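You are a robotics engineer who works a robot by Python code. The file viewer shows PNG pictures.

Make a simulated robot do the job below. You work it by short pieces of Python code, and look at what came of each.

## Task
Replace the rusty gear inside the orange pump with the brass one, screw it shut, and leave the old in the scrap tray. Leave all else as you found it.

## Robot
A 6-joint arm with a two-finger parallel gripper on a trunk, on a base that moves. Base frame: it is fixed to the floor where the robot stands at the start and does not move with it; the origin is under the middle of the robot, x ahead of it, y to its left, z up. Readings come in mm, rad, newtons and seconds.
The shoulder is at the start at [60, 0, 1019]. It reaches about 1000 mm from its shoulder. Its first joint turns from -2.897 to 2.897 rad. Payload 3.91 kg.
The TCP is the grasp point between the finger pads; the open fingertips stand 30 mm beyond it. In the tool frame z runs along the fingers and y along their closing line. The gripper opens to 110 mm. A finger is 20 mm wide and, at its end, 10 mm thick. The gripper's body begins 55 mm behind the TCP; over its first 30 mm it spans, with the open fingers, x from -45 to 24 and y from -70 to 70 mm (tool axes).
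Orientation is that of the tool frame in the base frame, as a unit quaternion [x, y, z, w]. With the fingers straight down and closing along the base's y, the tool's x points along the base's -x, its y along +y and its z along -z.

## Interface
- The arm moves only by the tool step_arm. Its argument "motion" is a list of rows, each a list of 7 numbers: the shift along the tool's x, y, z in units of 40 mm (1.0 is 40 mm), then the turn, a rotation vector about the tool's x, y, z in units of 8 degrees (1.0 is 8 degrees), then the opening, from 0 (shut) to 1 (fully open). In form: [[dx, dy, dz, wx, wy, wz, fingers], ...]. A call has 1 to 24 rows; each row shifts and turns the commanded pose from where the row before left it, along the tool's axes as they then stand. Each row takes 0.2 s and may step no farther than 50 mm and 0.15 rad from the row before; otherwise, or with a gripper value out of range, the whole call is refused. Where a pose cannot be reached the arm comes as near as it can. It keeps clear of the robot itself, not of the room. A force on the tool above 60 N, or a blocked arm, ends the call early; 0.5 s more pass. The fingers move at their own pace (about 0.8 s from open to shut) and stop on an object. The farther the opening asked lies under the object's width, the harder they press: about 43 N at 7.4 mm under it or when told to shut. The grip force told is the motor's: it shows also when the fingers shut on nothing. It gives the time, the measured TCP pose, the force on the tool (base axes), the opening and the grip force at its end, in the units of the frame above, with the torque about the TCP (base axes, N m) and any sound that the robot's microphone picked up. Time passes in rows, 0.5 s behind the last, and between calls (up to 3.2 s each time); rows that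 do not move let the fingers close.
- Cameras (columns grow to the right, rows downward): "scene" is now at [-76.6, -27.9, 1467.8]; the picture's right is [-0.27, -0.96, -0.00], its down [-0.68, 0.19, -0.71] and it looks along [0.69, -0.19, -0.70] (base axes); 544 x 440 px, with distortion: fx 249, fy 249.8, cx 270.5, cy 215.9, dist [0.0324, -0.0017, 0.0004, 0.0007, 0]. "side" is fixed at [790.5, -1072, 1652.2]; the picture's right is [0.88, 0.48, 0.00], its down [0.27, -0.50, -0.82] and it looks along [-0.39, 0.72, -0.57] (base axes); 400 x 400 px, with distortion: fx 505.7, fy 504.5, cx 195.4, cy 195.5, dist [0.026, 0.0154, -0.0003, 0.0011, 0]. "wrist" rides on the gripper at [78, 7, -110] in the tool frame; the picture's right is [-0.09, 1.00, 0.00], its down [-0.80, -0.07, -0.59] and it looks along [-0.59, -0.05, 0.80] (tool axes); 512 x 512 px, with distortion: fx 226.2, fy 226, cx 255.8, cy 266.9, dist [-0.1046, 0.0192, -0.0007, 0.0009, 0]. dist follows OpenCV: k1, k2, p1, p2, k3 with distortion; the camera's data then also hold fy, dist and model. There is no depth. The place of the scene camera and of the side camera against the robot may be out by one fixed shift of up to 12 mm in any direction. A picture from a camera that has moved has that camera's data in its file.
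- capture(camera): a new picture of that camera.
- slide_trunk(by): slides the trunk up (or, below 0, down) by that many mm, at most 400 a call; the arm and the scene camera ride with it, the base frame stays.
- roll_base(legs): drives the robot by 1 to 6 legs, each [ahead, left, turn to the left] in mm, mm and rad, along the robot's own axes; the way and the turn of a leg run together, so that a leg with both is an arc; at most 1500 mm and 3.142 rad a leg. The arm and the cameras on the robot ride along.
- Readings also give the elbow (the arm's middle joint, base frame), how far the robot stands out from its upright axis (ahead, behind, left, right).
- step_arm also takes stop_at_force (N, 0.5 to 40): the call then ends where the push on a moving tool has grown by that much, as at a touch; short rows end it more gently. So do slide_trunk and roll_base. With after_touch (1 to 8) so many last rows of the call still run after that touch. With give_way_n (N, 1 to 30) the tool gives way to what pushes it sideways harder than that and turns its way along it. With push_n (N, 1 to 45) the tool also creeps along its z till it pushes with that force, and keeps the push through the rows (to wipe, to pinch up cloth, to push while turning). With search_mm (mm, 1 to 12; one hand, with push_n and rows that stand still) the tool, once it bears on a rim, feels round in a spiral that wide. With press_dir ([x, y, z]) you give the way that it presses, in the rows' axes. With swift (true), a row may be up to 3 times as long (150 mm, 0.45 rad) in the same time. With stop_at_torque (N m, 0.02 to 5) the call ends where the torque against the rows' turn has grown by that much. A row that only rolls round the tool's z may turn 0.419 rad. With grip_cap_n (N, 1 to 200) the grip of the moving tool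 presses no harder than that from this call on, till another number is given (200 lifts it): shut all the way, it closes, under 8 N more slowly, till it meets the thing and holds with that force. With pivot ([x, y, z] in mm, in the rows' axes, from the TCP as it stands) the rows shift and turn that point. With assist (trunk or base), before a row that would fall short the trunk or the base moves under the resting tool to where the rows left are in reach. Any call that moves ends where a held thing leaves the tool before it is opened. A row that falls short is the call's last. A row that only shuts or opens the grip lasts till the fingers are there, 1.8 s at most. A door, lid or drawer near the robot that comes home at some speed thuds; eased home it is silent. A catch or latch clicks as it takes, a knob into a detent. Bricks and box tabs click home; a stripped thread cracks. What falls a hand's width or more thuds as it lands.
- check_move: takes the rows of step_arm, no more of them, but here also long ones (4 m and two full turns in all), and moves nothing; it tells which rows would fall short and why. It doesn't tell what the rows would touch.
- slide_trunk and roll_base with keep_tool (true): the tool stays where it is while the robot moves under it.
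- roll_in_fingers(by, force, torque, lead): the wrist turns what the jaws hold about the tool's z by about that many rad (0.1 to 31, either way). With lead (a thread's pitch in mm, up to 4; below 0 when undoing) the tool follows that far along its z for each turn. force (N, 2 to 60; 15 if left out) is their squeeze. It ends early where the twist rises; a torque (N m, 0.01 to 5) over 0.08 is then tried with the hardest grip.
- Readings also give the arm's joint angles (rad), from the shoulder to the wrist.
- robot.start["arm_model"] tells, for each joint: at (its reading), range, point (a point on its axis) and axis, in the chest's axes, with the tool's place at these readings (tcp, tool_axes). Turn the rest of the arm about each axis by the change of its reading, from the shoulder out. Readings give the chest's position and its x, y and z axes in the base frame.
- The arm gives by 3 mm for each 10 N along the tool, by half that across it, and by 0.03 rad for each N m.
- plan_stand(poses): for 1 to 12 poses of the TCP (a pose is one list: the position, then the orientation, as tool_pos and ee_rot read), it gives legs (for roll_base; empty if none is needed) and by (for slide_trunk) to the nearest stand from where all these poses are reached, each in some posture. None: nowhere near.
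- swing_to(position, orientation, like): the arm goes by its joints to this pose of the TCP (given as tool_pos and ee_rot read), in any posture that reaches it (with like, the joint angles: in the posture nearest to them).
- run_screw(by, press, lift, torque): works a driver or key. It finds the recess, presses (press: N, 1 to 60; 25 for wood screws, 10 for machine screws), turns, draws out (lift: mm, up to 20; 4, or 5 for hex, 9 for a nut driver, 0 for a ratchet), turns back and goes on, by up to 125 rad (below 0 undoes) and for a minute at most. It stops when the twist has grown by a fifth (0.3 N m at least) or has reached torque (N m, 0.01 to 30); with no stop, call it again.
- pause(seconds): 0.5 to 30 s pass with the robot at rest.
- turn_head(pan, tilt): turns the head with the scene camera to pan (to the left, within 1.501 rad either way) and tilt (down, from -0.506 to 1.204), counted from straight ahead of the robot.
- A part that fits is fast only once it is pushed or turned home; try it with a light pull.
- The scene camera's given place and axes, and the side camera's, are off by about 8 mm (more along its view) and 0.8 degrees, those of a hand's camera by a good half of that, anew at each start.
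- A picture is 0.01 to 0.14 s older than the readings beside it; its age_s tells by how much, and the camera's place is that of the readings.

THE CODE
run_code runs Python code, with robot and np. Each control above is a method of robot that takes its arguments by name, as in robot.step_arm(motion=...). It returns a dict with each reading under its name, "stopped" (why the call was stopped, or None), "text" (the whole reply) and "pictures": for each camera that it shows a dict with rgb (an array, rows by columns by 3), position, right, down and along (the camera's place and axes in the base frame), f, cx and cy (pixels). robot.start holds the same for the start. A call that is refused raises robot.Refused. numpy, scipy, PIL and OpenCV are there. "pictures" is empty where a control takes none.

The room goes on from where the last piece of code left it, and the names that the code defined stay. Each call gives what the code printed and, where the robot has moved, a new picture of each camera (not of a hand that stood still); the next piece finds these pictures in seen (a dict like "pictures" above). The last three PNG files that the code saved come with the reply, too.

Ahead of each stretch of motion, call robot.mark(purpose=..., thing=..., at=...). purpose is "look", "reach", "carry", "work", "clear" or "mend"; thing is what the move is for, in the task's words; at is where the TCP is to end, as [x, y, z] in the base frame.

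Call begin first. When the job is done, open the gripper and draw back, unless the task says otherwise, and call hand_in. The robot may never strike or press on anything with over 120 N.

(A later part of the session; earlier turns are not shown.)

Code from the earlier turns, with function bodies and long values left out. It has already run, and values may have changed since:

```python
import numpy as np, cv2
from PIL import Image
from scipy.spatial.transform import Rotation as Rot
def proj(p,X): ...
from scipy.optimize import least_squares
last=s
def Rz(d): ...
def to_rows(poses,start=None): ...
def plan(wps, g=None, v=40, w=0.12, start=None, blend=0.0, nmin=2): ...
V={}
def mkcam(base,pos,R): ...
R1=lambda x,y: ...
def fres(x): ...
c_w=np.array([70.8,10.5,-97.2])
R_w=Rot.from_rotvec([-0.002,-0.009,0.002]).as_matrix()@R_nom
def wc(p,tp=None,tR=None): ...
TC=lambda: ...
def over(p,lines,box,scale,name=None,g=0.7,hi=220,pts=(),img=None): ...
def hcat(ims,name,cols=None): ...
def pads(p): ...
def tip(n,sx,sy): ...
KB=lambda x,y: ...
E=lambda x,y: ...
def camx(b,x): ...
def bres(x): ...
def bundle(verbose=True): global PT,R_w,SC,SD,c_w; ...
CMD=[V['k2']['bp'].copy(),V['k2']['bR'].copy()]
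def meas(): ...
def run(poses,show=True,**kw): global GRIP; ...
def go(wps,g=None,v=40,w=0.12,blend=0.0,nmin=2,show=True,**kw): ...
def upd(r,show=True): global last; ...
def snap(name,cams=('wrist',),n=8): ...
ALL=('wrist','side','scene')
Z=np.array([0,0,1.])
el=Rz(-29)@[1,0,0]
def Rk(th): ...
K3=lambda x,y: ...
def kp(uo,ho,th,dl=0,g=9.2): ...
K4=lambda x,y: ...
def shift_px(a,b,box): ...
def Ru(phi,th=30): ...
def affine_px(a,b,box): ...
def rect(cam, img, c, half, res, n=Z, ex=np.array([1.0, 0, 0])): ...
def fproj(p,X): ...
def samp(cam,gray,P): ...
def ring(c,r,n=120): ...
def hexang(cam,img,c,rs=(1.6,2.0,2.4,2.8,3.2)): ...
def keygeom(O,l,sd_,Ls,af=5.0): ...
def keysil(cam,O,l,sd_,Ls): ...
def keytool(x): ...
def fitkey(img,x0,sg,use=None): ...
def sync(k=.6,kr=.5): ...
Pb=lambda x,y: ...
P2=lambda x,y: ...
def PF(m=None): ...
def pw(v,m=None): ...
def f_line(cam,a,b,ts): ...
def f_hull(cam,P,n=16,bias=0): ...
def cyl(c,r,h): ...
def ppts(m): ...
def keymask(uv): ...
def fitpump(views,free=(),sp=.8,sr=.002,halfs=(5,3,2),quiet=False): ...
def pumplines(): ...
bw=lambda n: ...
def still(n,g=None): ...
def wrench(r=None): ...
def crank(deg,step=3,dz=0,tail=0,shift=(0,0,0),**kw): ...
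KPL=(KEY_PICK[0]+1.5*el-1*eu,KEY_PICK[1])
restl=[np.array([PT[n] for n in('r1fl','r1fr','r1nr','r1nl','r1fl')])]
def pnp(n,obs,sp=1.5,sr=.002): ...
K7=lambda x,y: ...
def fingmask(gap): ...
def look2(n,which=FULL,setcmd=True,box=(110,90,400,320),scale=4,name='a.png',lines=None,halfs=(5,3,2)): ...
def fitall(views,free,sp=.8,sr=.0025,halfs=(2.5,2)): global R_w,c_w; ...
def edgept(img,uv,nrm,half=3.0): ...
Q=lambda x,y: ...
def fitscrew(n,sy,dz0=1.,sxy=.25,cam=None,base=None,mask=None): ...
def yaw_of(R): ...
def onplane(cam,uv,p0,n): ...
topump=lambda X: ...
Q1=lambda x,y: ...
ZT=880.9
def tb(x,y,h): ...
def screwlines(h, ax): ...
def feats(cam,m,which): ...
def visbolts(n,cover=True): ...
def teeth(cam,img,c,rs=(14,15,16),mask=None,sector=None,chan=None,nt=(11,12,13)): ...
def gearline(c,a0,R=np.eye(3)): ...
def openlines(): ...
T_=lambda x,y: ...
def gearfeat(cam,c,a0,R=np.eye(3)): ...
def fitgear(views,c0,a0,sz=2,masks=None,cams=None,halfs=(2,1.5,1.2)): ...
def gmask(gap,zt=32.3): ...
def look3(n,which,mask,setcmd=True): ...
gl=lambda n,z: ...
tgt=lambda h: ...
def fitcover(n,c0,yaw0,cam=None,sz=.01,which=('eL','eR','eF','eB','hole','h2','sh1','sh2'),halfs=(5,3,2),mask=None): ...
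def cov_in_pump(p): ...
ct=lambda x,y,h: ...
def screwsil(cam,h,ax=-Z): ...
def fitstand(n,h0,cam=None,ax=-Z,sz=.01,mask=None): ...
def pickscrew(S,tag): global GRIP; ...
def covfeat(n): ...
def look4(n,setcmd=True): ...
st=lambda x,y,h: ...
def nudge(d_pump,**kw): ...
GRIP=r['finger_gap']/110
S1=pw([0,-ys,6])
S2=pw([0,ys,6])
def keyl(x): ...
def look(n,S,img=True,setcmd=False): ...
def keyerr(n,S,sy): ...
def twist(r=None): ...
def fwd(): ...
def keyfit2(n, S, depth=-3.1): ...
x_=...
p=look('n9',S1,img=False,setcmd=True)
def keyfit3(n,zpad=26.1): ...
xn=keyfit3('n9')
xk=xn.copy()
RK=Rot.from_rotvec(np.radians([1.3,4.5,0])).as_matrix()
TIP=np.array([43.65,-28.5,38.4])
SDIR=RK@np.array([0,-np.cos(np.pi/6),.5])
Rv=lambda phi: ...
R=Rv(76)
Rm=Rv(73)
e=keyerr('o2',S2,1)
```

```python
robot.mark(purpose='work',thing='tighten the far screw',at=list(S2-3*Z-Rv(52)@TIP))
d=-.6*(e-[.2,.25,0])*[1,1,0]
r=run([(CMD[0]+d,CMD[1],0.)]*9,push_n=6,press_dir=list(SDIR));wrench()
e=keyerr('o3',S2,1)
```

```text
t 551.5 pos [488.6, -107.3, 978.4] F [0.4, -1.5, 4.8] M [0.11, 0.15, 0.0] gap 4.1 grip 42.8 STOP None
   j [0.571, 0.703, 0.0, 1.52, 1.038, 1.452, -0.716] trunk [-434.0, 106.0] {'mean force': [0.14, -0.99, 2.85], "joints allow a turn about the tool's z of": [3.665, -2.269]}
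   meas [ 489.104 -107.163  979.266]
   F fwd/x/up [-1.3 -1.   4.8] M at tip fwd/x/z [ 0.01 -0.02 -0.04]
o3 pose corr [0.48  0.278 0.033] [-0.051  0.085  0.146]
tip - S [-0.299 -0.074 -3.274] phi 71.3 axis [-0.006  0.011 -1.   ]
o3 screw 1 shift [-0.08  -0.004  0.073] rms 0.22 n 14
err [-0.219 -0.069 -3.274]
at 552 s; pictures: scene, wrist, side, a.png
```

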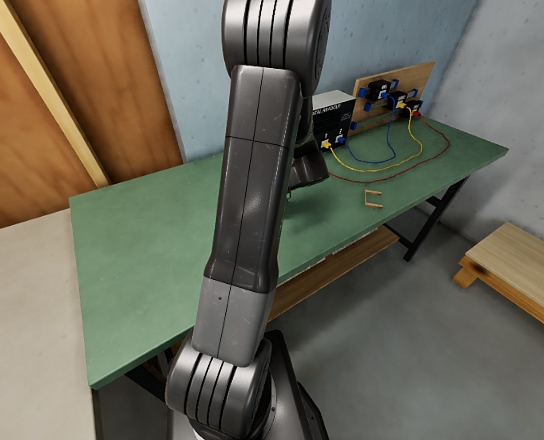

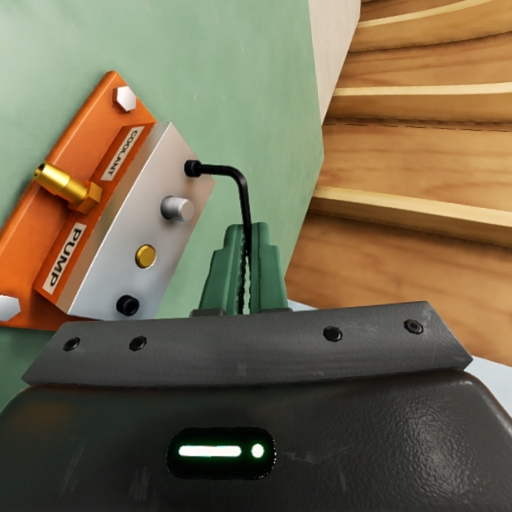

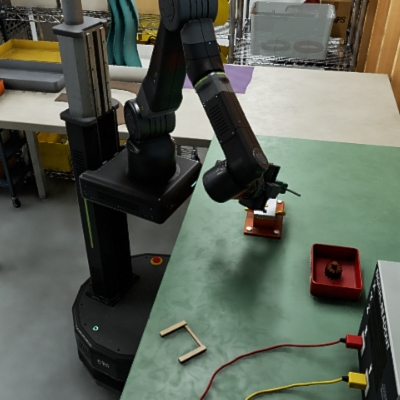

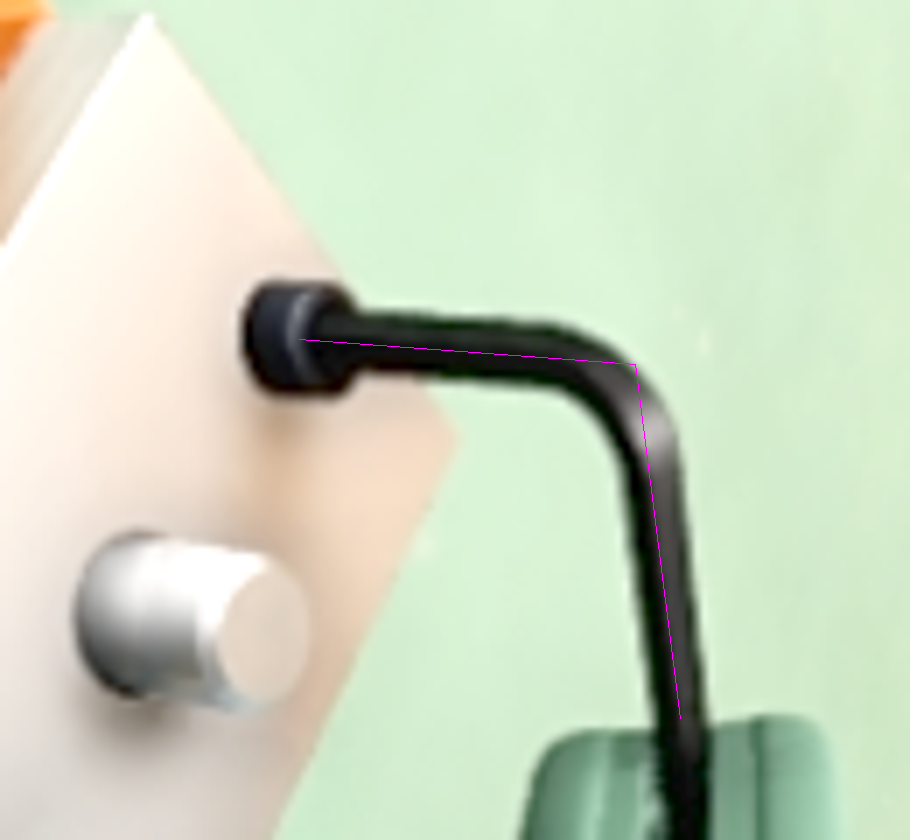

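```python
pulled=0
for a_,sh in((-8,3.6),(-10,1.0),(-8,.8)):
    r=crank(a_,step=2,shift=-sh*fwd(),dz=-.1);pulled+=sh
    p=look('o4',S2);x_=keyfit2('o4',S2)
    if twist()>.55 or r['stopped'] or r['finger_gap']>4.9 or x_[4]>8.5: break
```

```text
t 552.7 pos [483.6, -113.2, 980.0] F [3.6, 4.2, 6.8] M [0.21, 0.02, -0.07] gap 4.1 grip 43.2 STOP None
   j [0.611, 0.668, 0.0, 1.592, 1.108, 1.368, -0.716] trunk [-434.0, 106.0] {"joints allow a turn about the tool's z of": [3.665, -2.269]}
   meas-cmd [0.321 2.222 0.223] [ 0.222 -0.518  0.121]
   F fwd/x/up [ 5.4 -1.7  6.8] M at tip fwd/x/z [-0.12  0.19  0.18]
o4 pose corr [ 0.502  0.616 -0.135] [-0.037  0.153  0.091]
tip - S [-0.345 -0.479 -3.372] phi 63.2 axis [ 0.003  0.015 -1.   ]
   key [42.368  0.422 22.809  0.517  4.31   0.278] at pad [ 0.     0.202 26.001] tip [ 43.724 -28.022  38.842] axis world [ 0.006  0.029 -1.   ]
t 554.0 pos [477.4, -116.6, 980.0] F [5.0, 5.3, 6.9] M [0.22, -0.13, 0.09] gap 4.1 grip 43.1 STOP None
   j [0.646, 0.621, 0.0, 1.682, 1.199, 1.258, -0.721] trunk [-434.0, 106.0] {"joints allow a turn about the tool's z of": [3.665, -2.269]}
   meas-cmd [1.302 3.623 0.98 ] [ 0.09  -0.756  0.286]
   F fwd/x/up [ 7.2 -1.2  6.9] M at tip fwd/x/z [-0.23  0.2   0.41]
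o4 pose corr [ 0.196  0.836 -0.407] [-0.189  0.114  0.519]
tip - S [-0.348 -0.174 -3.24 ] phi 53.6 axis [ 0.01   0.011 -1.   ]
   key [42.205  0.328 22.719  0.57   4.806  0.222] at pad [ 0.     0.146 26.267] tip [ 43.672 -28.132  38.714] axis world [ 0.012  0.025 -1.   ]
t 555.4 pos [470.6, -118.9, 978.9] F [5.7, 8.2, 8.2] M [0.29, -0.21, 0.13] gap 4.1 grip 42.7 STOP None
   j [0.672, 0.585, 0.0, 1.758, 1.281, 1.168, -0.728] trunk [-434.0, 106.0] {"joints allow a turn about the tool's z of": [3.665, -2.269]}
   meas-cmd [ 1.187  5.262 -0.424] [ 0.057 -0.75   0.348]
   F fwd/x/up [9.8 1.2 8.2] M at tip fwd/x/z [-0.37  0.24  0.51]
o4 pose corr [ 0.674 -0.396  0.749] [-0.017  0.033  0.074]
tip - S [-0.15  -0.108 -3.442] phi 45.3 axis [ 0.013  0.013 -1.   ]
   key [42.214  0.355 22.394  0.369  5.336  0.294] at pad [ 0.     0.125 26.336] tip [ 43.87  -28.047  38.474] axis world [ 0.015  0.033 -0.999]
at 555 s; pictures: scene, wrist, side, a.png
```

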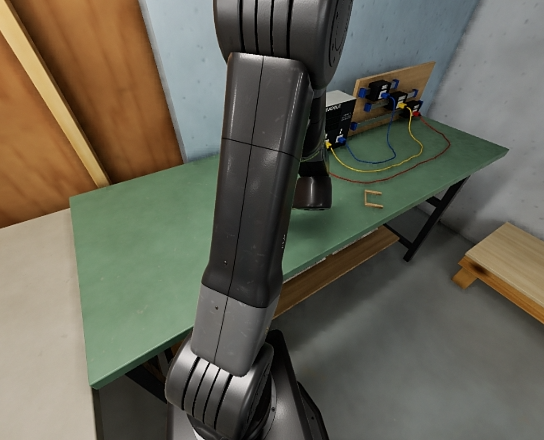

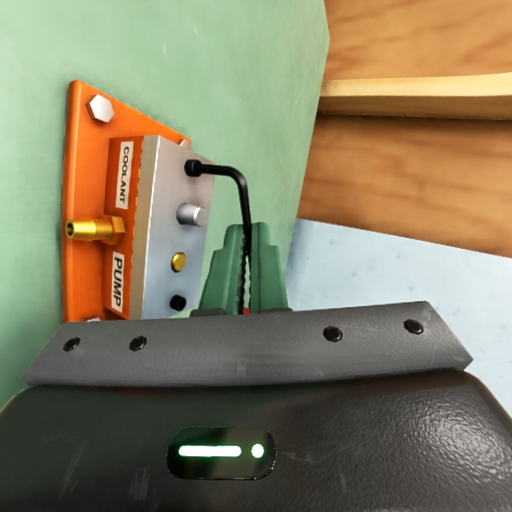

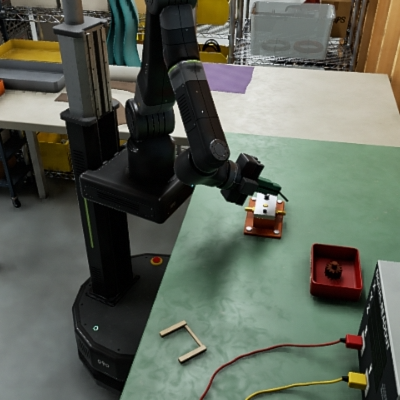

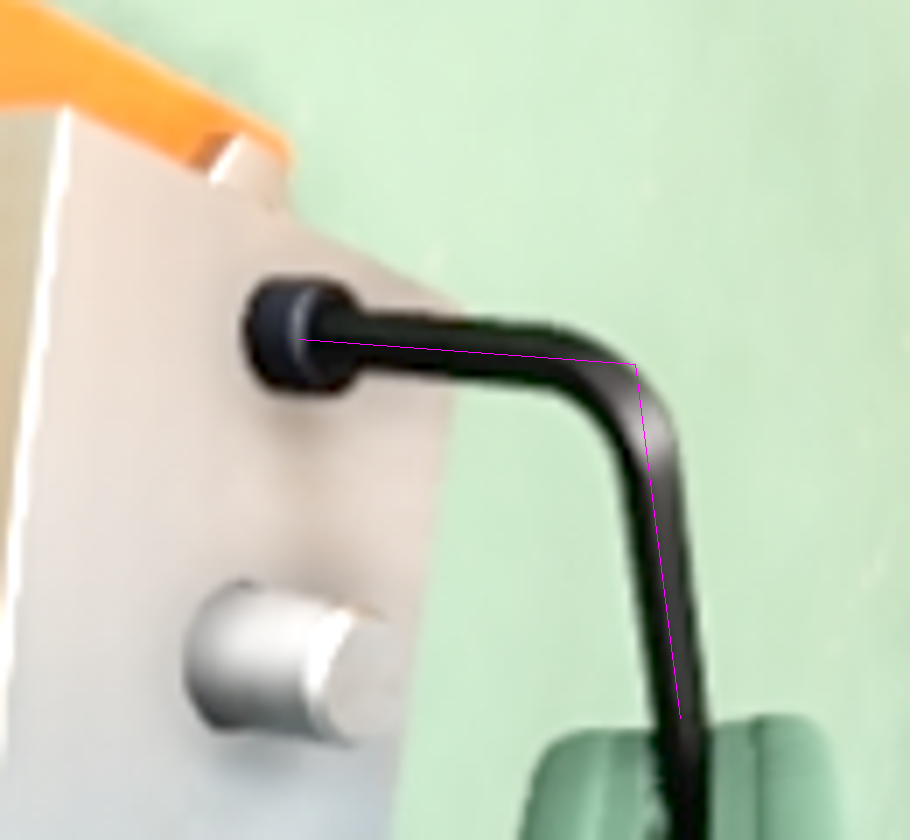

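```python
robot.mark(purpose='clear',thing='hex key out of the tightened screw',at=(CMD[0]+5.6*fwd()+19*Z).tolist())
crank(2.0,step=1,shift=5.6*fwd())
print(last['contact_force'],last['moment'])
go((CMD[0]+19*Z,CMD[1]),v=6,stop_at_force=12)
look('u2',S2,img=True,setcmd=True)
xk2=keyfit3('u2',26.3)
fitscrew('u2',1,0);fitscrew('u2',-1,0)
```

```text
t 556.3 pos [473.6, -117.1, 978.4] F [-1.1, 0.4, 4.7] M [0.24, 0.11, -0.01] gap 4.1 grip 43.2 STOP None
   j [0.66, 0.592, 0.0, 1.74, 1.258, 1.18, -0.709] trunk [-434.0, 106.0] {"joints allow a turn about the tool's z of": [3.665, -2.269]}
   meas-cmd [-1.439  1.561 -0.171] [ 0.179 -0.129 -0.098]
   F fwd/x/up [-0.5  0.9  4.7] M at tip fwd/x/z [-0.   -0.03 -0.05]
[-1.1, 0.4, 4.7] [0.24, 0.11, -0.01]
t 557.8 pos [475.3, -119.3, 997.2] F [-0.3, 0.0, -0.6] M [-0.01, 0.02, 0.0] gap 4.1 grip 43.2 STOP None
   j [0.654, 0.546, 0.0, 1.731, 1.241, 1.187, -0.66] trunk [-434.0, 106.0] {"joints allow a turn about the tool's z of": [3.665, -2.269]}
   meas-cmd [-0.44   0.538 -0.598] [-0.331 -0.311 -0.169]
u2 pose corr [ 0.367 -0.141 -1.265] [-0.036  0.12   0.069]
tip - S [ 1.855 -0.775 13.204] phi 46.8 axis [ 0.004  0.006 -1.   ]
   key [42.365  0.271 21.833  1.716  5.988 -0.026] at pad [ 0.     0.224 26.276] tip [ 44.012 -28.507  37.231] rms 0.09211822742425847
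u2 screw 1 shift [-0.014  0.051  0.045] rms 0.23 n 24
u2 screw -1 shift [0.063 0.068 0.099] rms 0.29 n 24
at 558 s; pictures: scene, wrist, side, a.png
```

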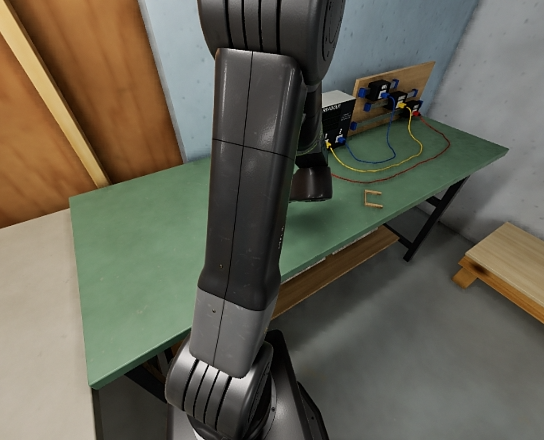

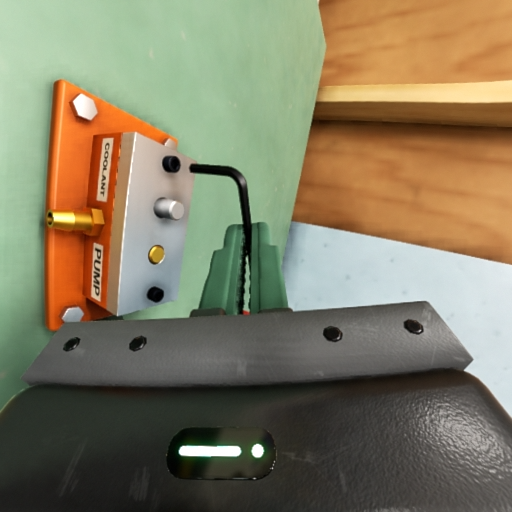

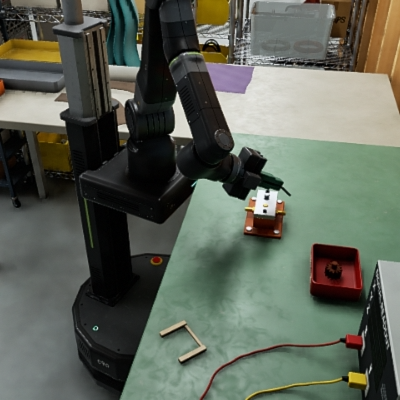

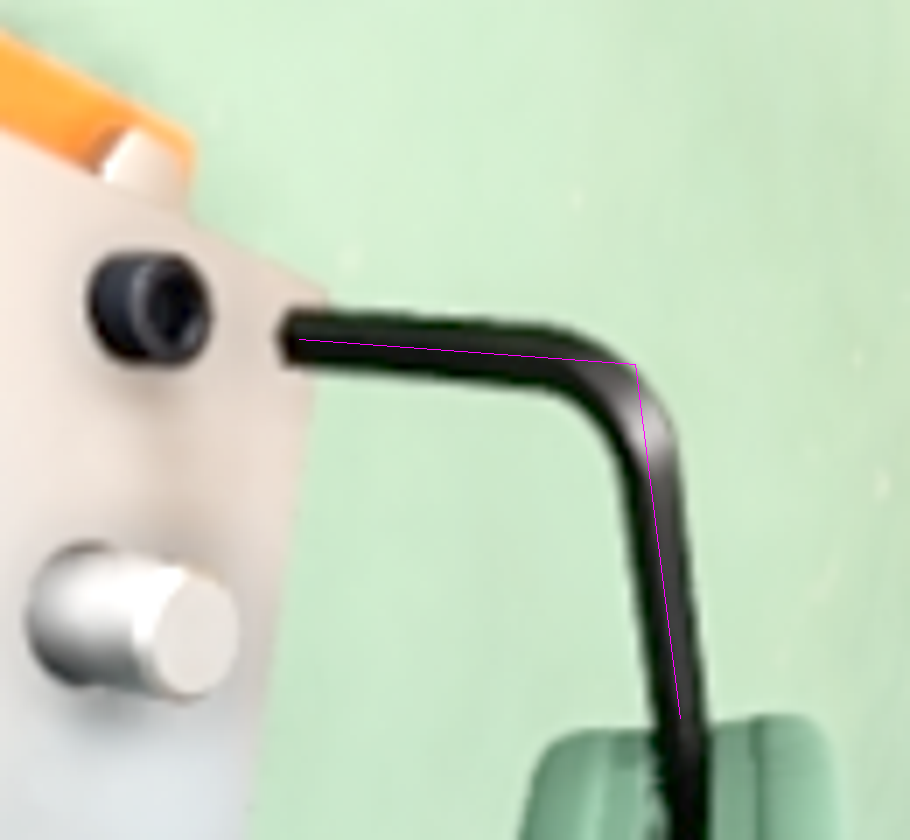

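```python
O2,l2,s2_=keytool(xk2);print(O2,l2,s2_)
x0=np.array(xk2);x0[:6]=[42,.1,25.6,0,0,0];O0,l0,s0=keytool(x0);print(O0,l0,s0)
W=lambda P,v:P[0]+P[1]@v
print('old: bend',W(KPL,O0),'tip',W(KPL,O0+xk2[6]*s0),'long',KPL[1]@l0)
RK2=Rot.from_rotvec(np.radians([1.2,5.7,0])).as_matrix()
Rn=KPL[1]@RK2.T;pn=W(KPL,np.array([0,.1,25.6]))-Rn@np.array([0,.22,26.28])
KP2=(pn,Rn)
print('new: bend',W(KP2,O2),'tip',W(KP2,O2+xk2[6]*s2_),'long',Rn@l2, pn)
for P in (KPL,KP2):
    print([ (W(P,np.array([x,y,30.]))-[0,0,ZT]).round(1).tolist() for x in(-10,10) for y in(-12,12)])
print([np.round(a,1).tolist() for a in restl])
path=plan([(CMD[0]+np.array([0,-25,30.]),CMD[1]),(np.array([495,-400,1005.]),Ru(62,104)),(pn+35*Z,Rn),(pn+12*Z,Rn)],None,38,.12,start=tuple(CMD),blend=1.0)
for p,R,g in path: print(p.round(0),(p+R@(O2+xk2[6]*s2_)).round(0),(p+R@(O2+95*l2)).round(0))
print(robot.check_move(motion=to_rows(path,tuple(CMD)))['text'])
```

```text
[42.365  0.271 21.833] [-0.995 -0.001  0.104] [ 0.05  -0.881  0.471]
[42.   0.1 25.6] [-1.  0.  0.] [ 0.    -0.866  0.5  ]
old: bend [ 448.892 -523.878  891.26 ] tip [ 433.223 -552.557  891.26 ] long [ 0.878 -0.479  0.   ]
new: bend [ 448.421 -523.495  891.447] tip [ 432.683 -552.134  891.742] long [ 0.876 -0.482 -0.004] [ 489.407 -531.879  914.282]
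[[488.4, -559.9, 12.6], [498.4, -541.7, 0.6], [470.9, -550.3, 12.6], [480.9, -532.1, 0.6]]
[[489.1, -559.5, 13.9], [499.1, -541.0, 2.3], [471.1, -550.8, 12.1], [481.2, -532.3, 0.6]]
[[[439.6, -555.7, 888.6], [466.2, -507.0, 888.5], [457.9, -502.4, 888.4], [431.5, -551.0, 888.5], [439.6, -555.7, 888.6]]]
[ 475. -130. 1010.] [457. -88. 966.] [ 533. -145.  998.]
[ 476. -153. 1022.] [ 456. -113.  976.] [ 534. -168. 1008.]
[ 478. -176. 1023.] [ 454. -140.  976.] [ 534. -191. 1007.]
[ 479. -199. 1022.] [ 452. -168.  973.] [ 535. -215. 1002.]
[ 481. -221. 1020.] [ 449. -195.  970.] [ 536. -238.  998.]
[ 483. -244. 1018.] [ 447. -223.  969.] [ 536. -262.  994.]
[ 485. -266. 1016.] [ 445. -251.  968.] [ 537. -286.  991.]
[ 486. -289. 1014.] [ 444. -278.  967.] [ 537. -310.  987.]
[ 488. -311. 1012.] [ 442. -306.  968.] [ 537. -334.  984.]
[ 490. -334. 1010.] [ 441. -333.  969.] [ 537. -359.  981.]
[ 492. -356. 1009.] [ 440. -360.  971.] [ 537. -383.  978.]
[ 493. -379. 1007.] [ 439. -387.  973.] [ 537. -408.  976.]
[ 494. -405. 1001.] [ 438. -417.  971.] [ 537. -436.  971.]
[ 493. -437.  990.] [ 437. -451.  962.] [ 536. -470.  961.]
[ 492. -471.  975.] [ 436. -487.  949.] [ 534. -506.  948.]
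[ 491. -504.  960.] [ 434. -523.  936.] [ 533. -540.  935.]
[ 489. -531.  941.] [ 433. -551.  918.] [ 532. -568.  917.]
[ 489. -532.  926.] [ 433. -552.  904.] [ 532. -569.  903.]
every row is in reach
at 558 s; pictures: scene, wrist, side
```

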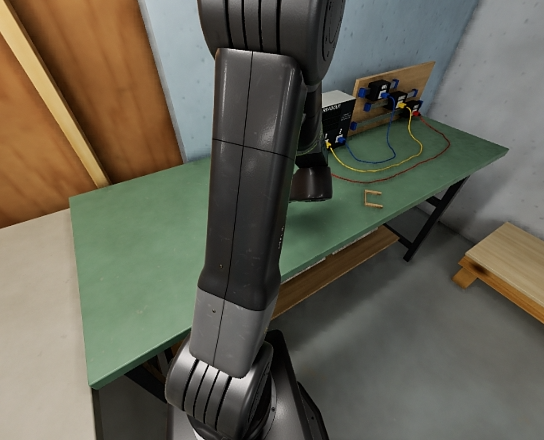

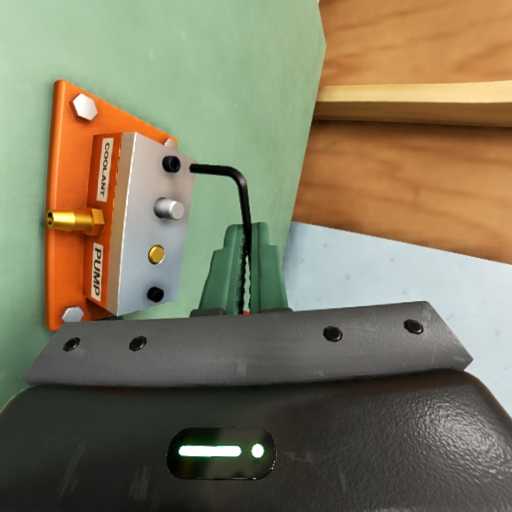

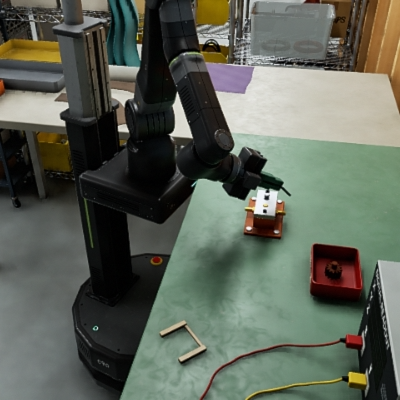

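```python
robot.mark(purpose='carry',thing='hex key back to its wooden rest',at=(pn+1*Z).tolist())
run(path)
p=snap('kr9',('wrist',),n=12)
kl=np.array([O2+95*l2,O2,O2+xk2[6]*s2_])@p['tR'].T+p['tp']
over(wc(p),list(restl)+[kl],(130,90,370,330),4,'a.png',g=.7,hi=230,pts=[PT[k] for k in('r1fr','r1nr','r1nl','r1fl')])
for k in('r1fr','r1nr','r1nl','r1fl'): print(k,proj(wc(p),PT[k]))
```

```text
t 562.3 pos [490.2, -531.7, 928.0] F [-0.8, -0.5, 0.1] M [-0.02, 0.03, 0.06] gap 4.1 grip 42.8 STOP None
   j [0.675, 0.969, 0.0, 1.141, -0.611, 0.922, 0.154] trunk [-434.0, 106.0] {"joints allow a turn about the tool's z of": [2.793, -3.142]}
   meas-cmd [0.116 0.354 2.126] [-0.175 -0.043 -0.348]
r1fr [[293.797 178.914]]
r1nr [[294.133 161.179]]
r1nl [[209.295 156.001]]
r1fl [[211.987 170.859]]
at 562 s; pictures: scene, wrist, side, a.png
```

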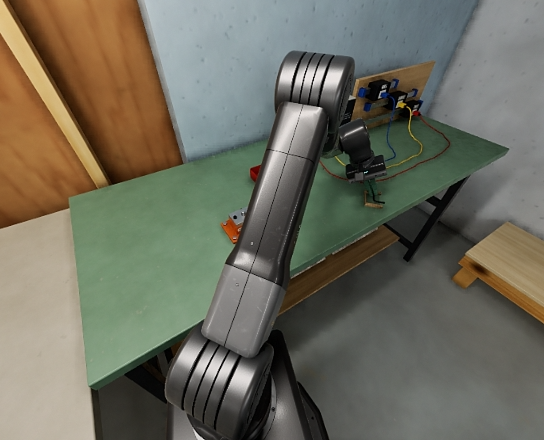

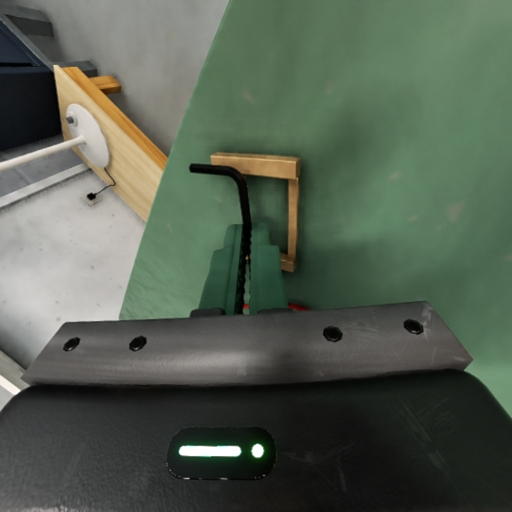

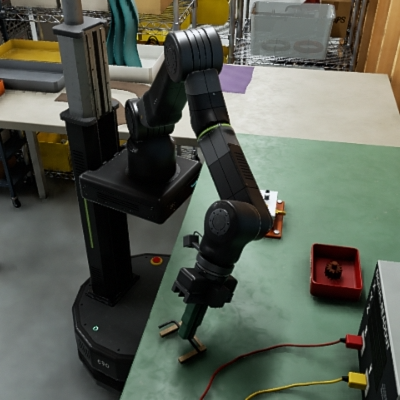

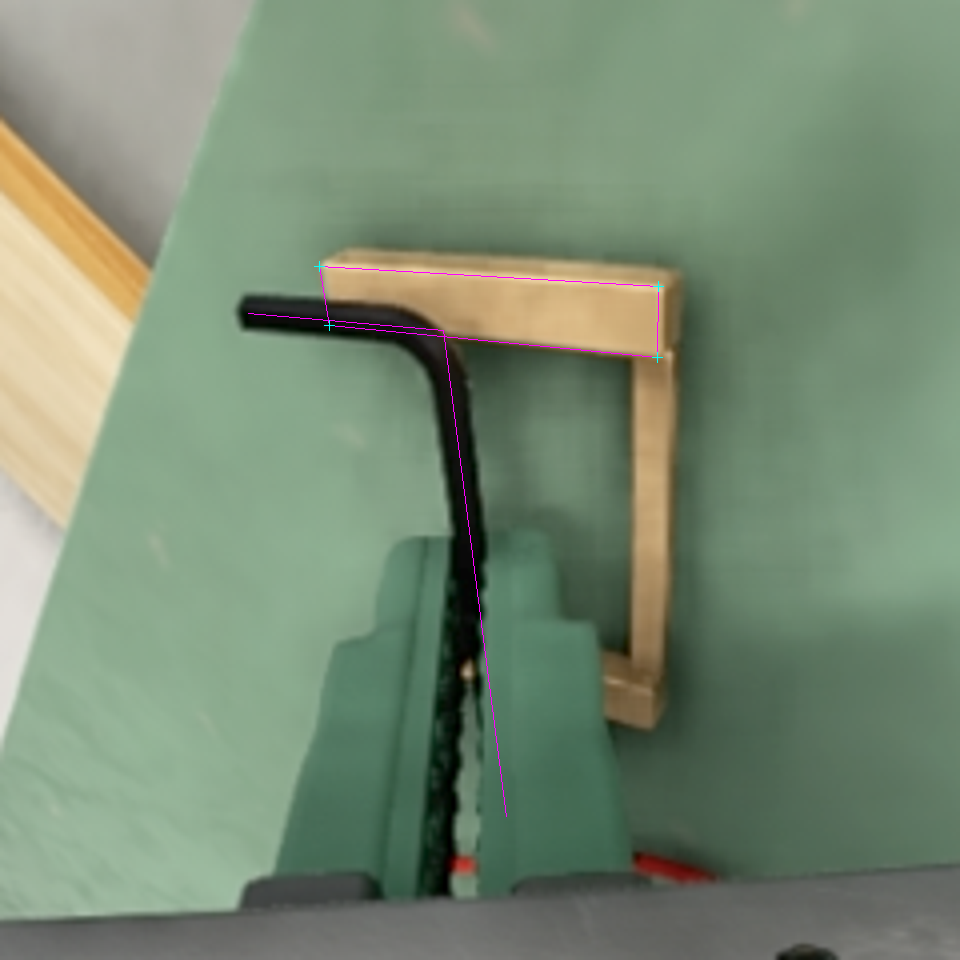

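```python
sync(1,.5)
go((pn+0.9*Z+0.6*el,Rn),v=3,stop_at_force=4)
p=snap('kr10',('wrist',),n=12)
kl=np.array([O2+95*l2,O2,O2+xk2[6]*s2_])@p['tR'].T+p['tp'];print(kl)
over(wc(p),list(restl)+[kl],(130,90,370,330),4,'a.png',g=.7,hi=230,pts=[PT[k] for k in('r1fr','r1nr','r1nl','r1fl')])
```

```text
t 563.9 pos [488.6, -532.2, 915.3] F [0.3, 0.1, -0.1] M [0.01, -0.01, 0.01] gap 4.1 grip 43.7 STOP None
   j [0.675, 0.984, 0.0, 1.154, -0.621, 0.894, 0.164] trunk [-434.0, 106.0] {"joints allow a turn about the tool's z of": [2.793, -3.142]}
   meas-cmd [-1.013  0.267 -0.099] [-0.164 -0.007  0.245]
[[ 531.351 -569.158  891.945]
 [ 447.901 -523.759  892.219]
 [ 432.285 -552.465  892.594]]
at 564 s; pictures: scene, wrist, side, a.png
```

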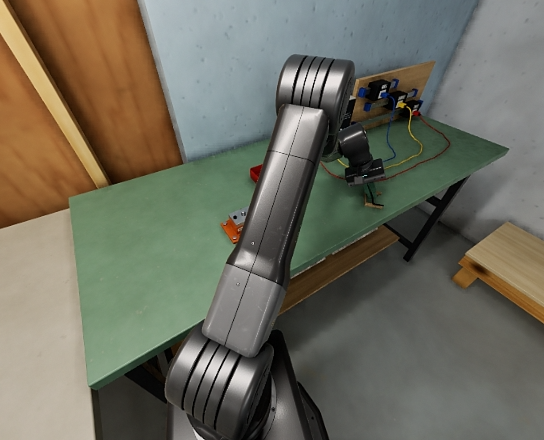

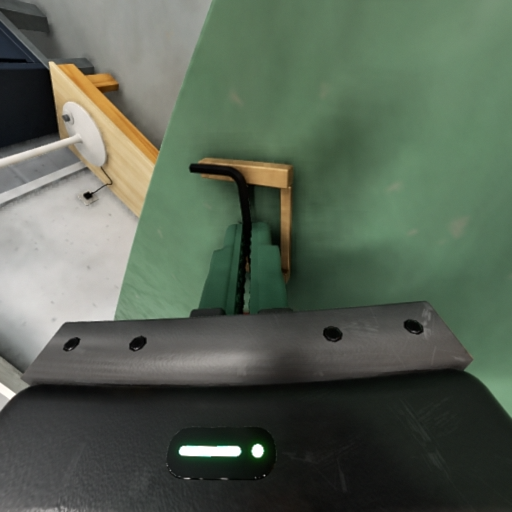

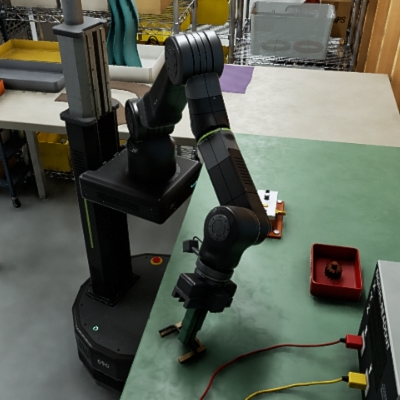

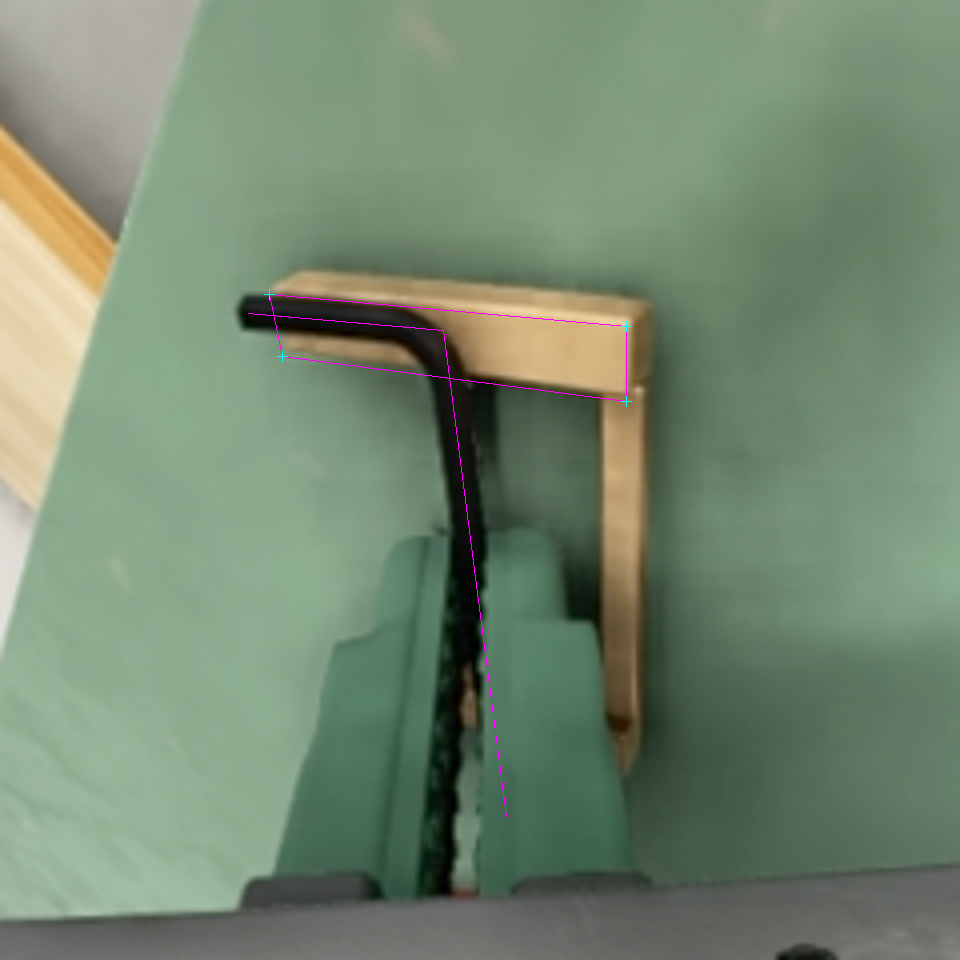

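```python
pe=CMD[0]-14*CMD[1][:,2]+2*Z
pf=pe+np.array([-15,35,150.])
robot.mark(purpose='clear',thing='hex key on its wooden rest',at=pf.tolist())
run(still(3,9.5/110))
go((pe,CMD[1]),v=5,stop_at_force=6)
p=snap('kr11',('wrist',),n=12)
over(wc(p),list(restl)+[kl],(130,90,370,330),4,'a.png',g=.7,hi=230)
```

```text
t 564.9 pos [488.7, -532.7, 915.1] F [0.5, 0.2, -0.5] M [0.0, 0.02, -0.01] gap 10.0 grip 0.1 STOP None
   j [0.677, 0.986, 0.0, 1.15, -0.621, 0.897, 0.161] trunk [-434.0, 106.0] {'mean force': [0.11, -0.44, 0.49], "joints allow a turn about the tool's z of": [2.793, -3.142]}
   meas-cmd [-0.563 -0.373 -0.062] [ 0.053 -0.03   0.35 ]
t 566.3 pos [491.0, -526.1, 928.2] F [-0.5, 1.0, -0.3] M [0.02, 0.01, 0.03] gap 10.0 grip 0.2 STOP None
   j [0.665, 0.96, 0.0, 1.159, -0.613, 0.916, 0.159] trunk [-434.0, 106.0] {"joints allow a turn about the tool's z of": [2.793, -3.142]}
   meas-cmd [-0.974  0.421 -0.556] [ 0.052 -0.059  0.242]
at 566 s; pictures: scene, wrist, side, a.png
```

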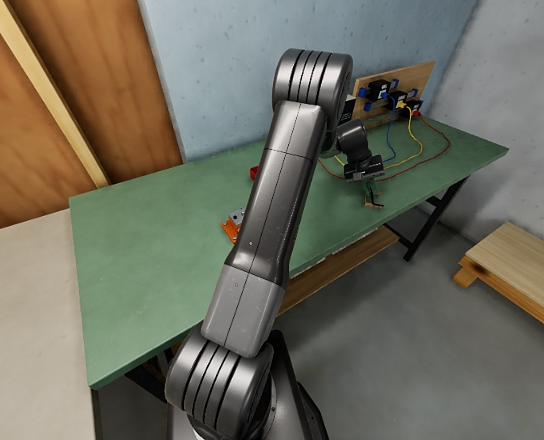

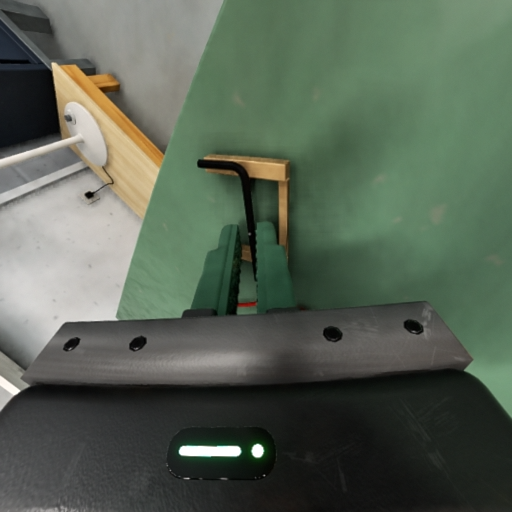

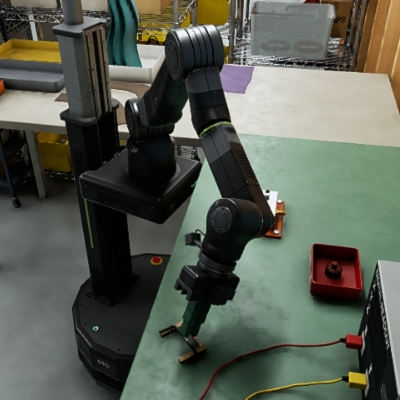

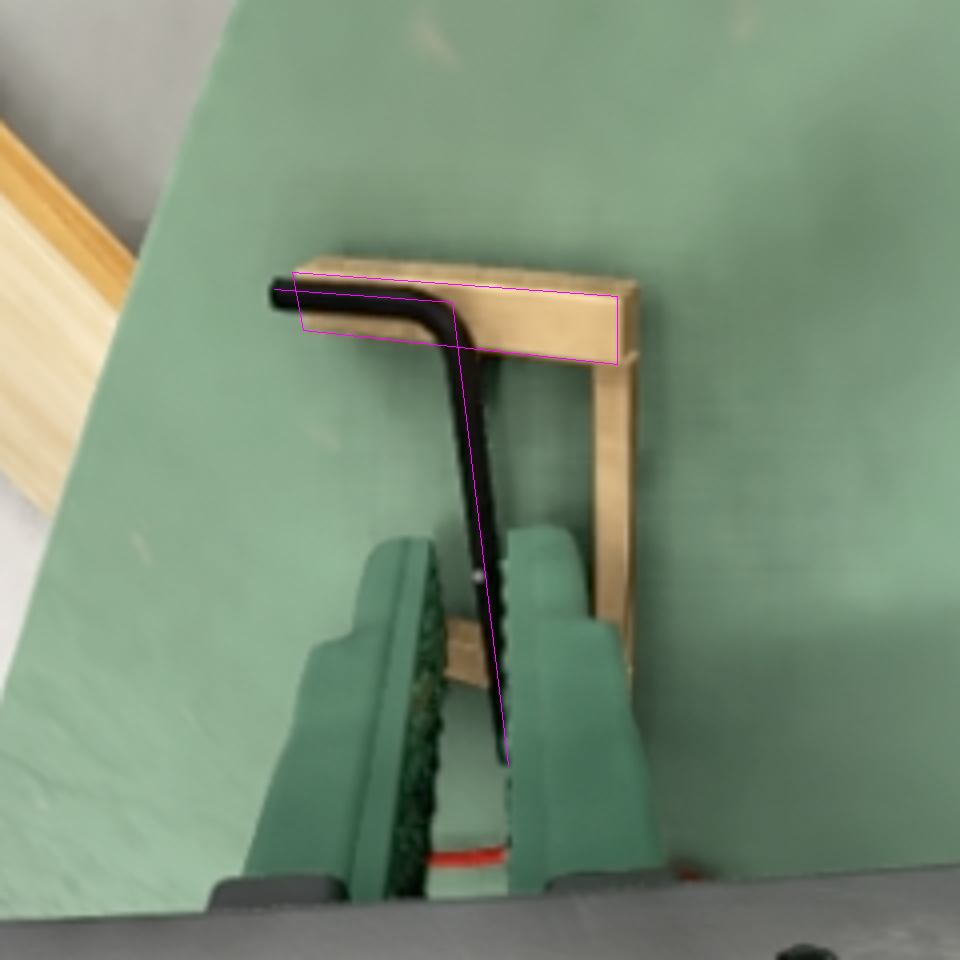

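```python
ps=plan([(pf,CMD[1])],None,28,.12,start=tuple(CMD))
ps=[(a,b,GRIP if i<2 else 1.0) for i,(a,b,_) in enumerate(ps)]
print(robot.check_move(motion=to_rows(ps,tuple(CMD)))['text'])
run(ps)
snap('fin',ALL,n=12)
s0_=robot.start['pictures']
def big(a,box,s): 
    im=Image.fromarray(np.clip(a,0,255).astype(np.uint8)).crop(box);return im.resize((im.width*s,im.height*s),Image.BICUBIC)
A=big(s0_['side']['rgb'],(130,150,400,400),3);B=big(V['fin_side']['rgb'],(130,150,400,400),3)
im=Image.new('RGB',(A.width*2,A.height));im.paste(A,(0,0));im.paste(B,(A.width,0));im.save('a.png')
A=big(s0_['scene']['rgb'],(170,40,520,280),3);B=big(V['fin_scene']['rgb'],(170,40,520,280),3)
im=Image.new('RGB',(A.width,A.height*2));im.paste(A,(0,0));im.paste(B,(0,A.height));im.save('b.png')
```

```text
every row is in reach
t 568.1 pos [474.2, -491.2, 1078.0] F [0.4, -0.4, -0.1] M [0.01, 0.01, 0.0] gap 109.9 grip 0.0 STOP None
   j [0.632, 0.726, 0.0, 1.122, -0.525, 1.164, 0.021] trunk [-434.0, 106.0] {"joints allow a turn about the tool's z of": [2.967, -2.967]}
   meas-cmd [-2.76   0.108 -0.648] [0.185 0.022 0.211]
at 568 s; pictures: scene, wrist, side, a.png, b.png
```

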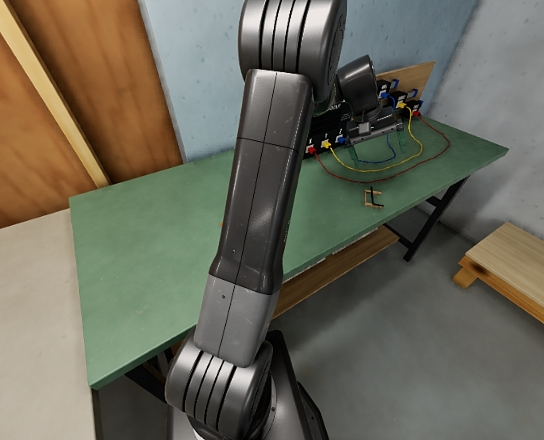

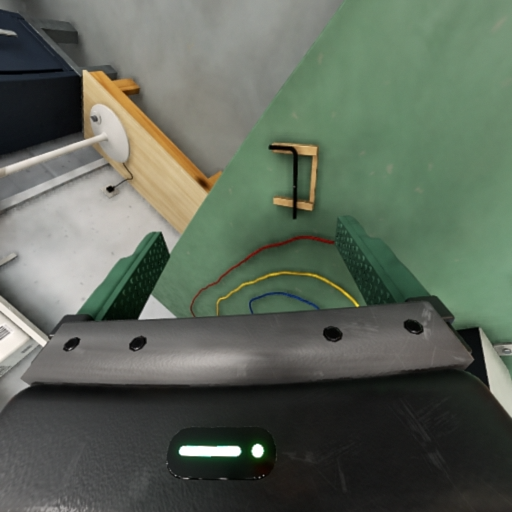

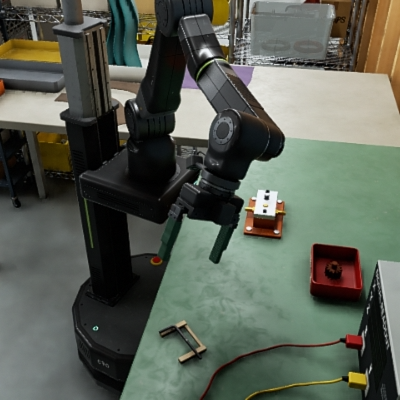

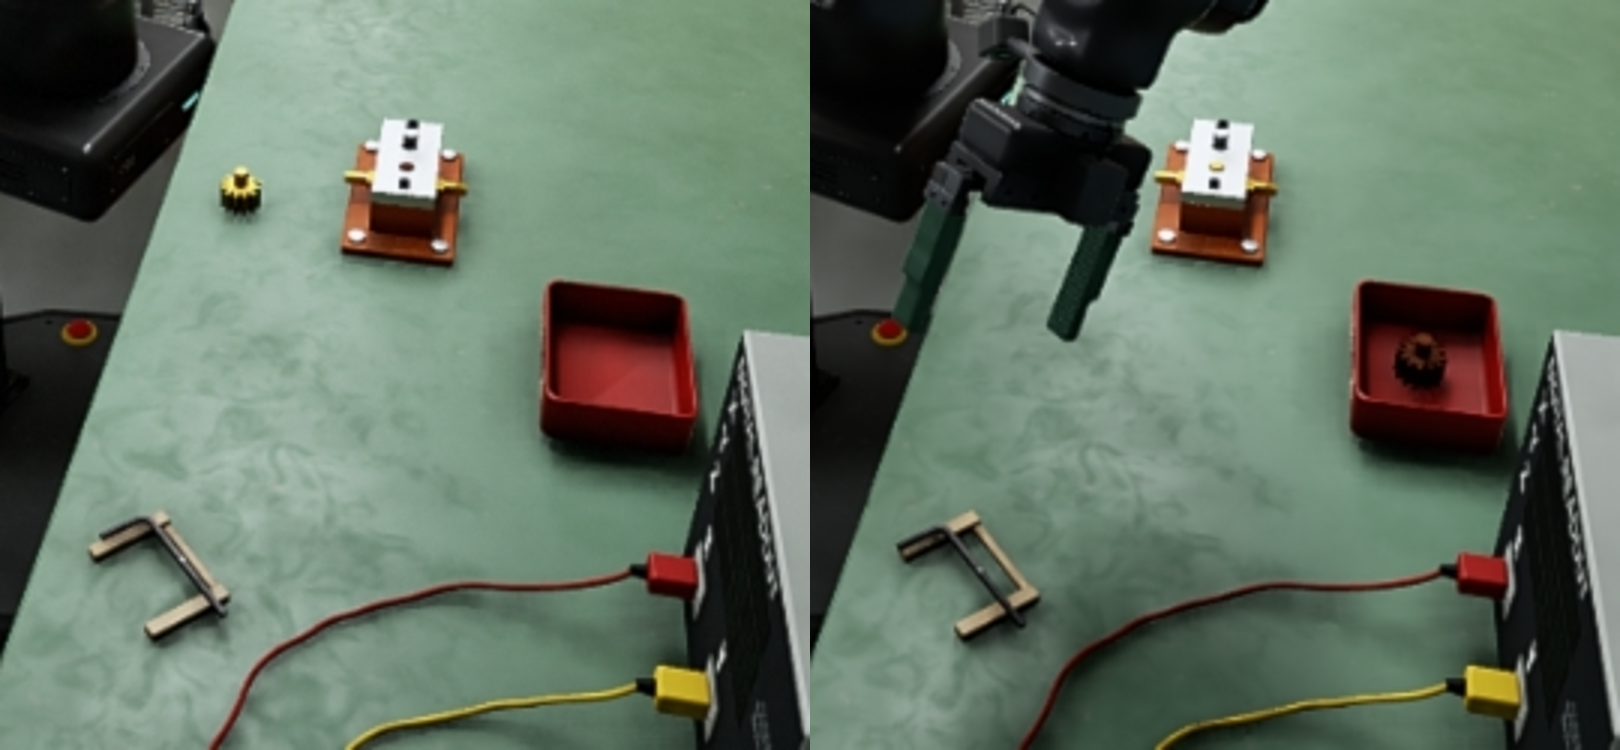

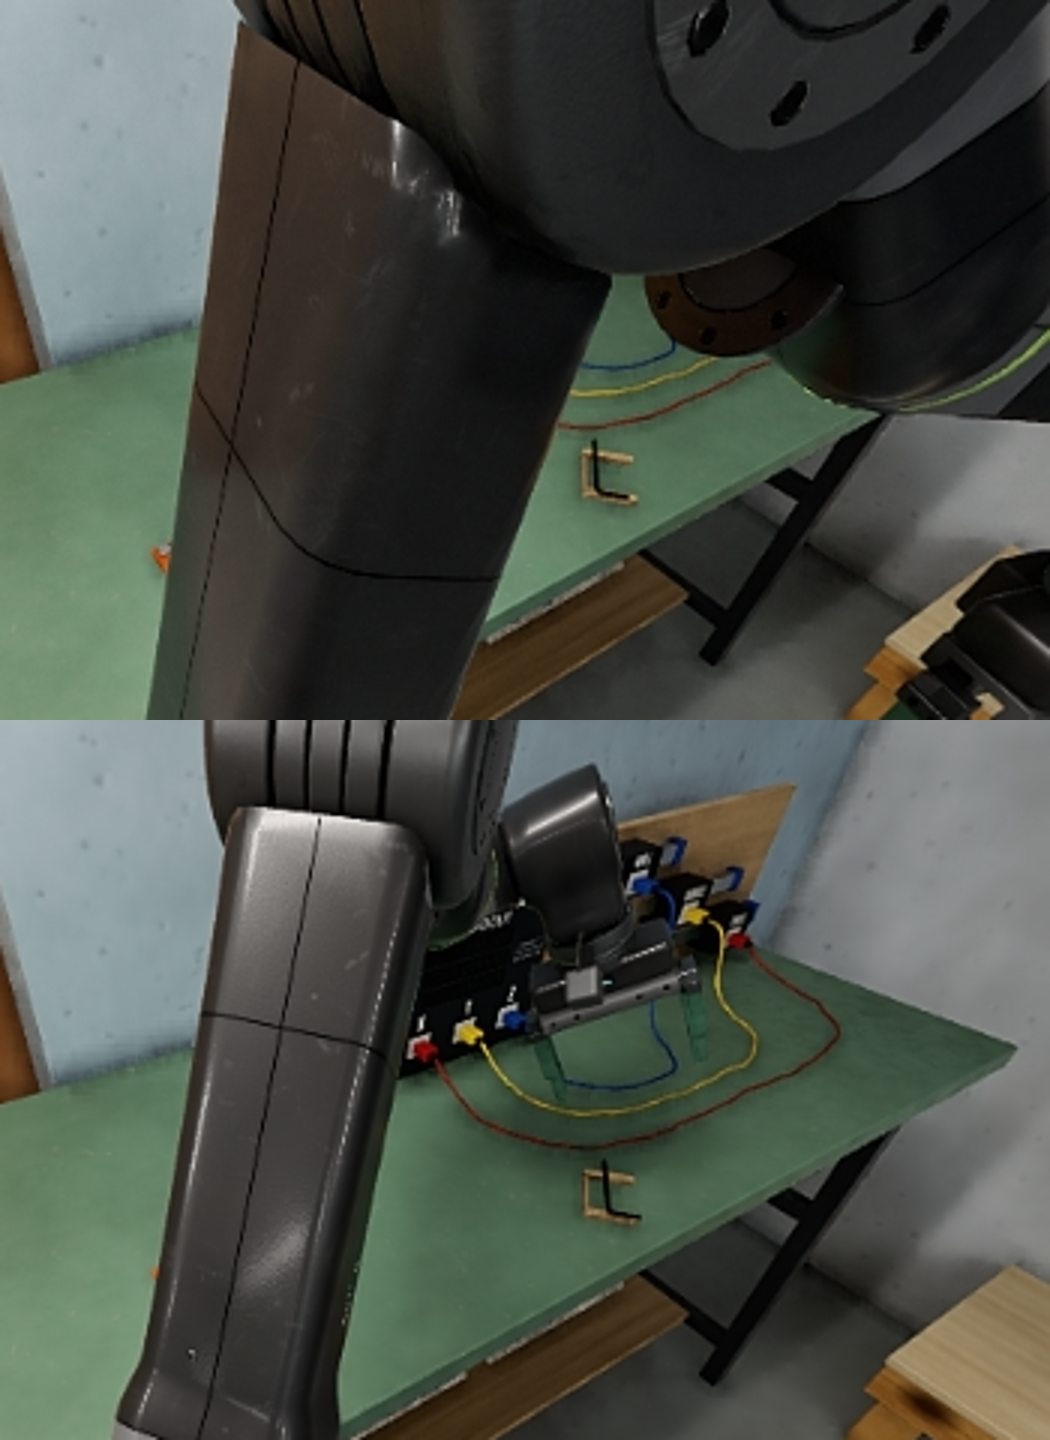

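Request:
hand_in()

```text
Handed in.
```

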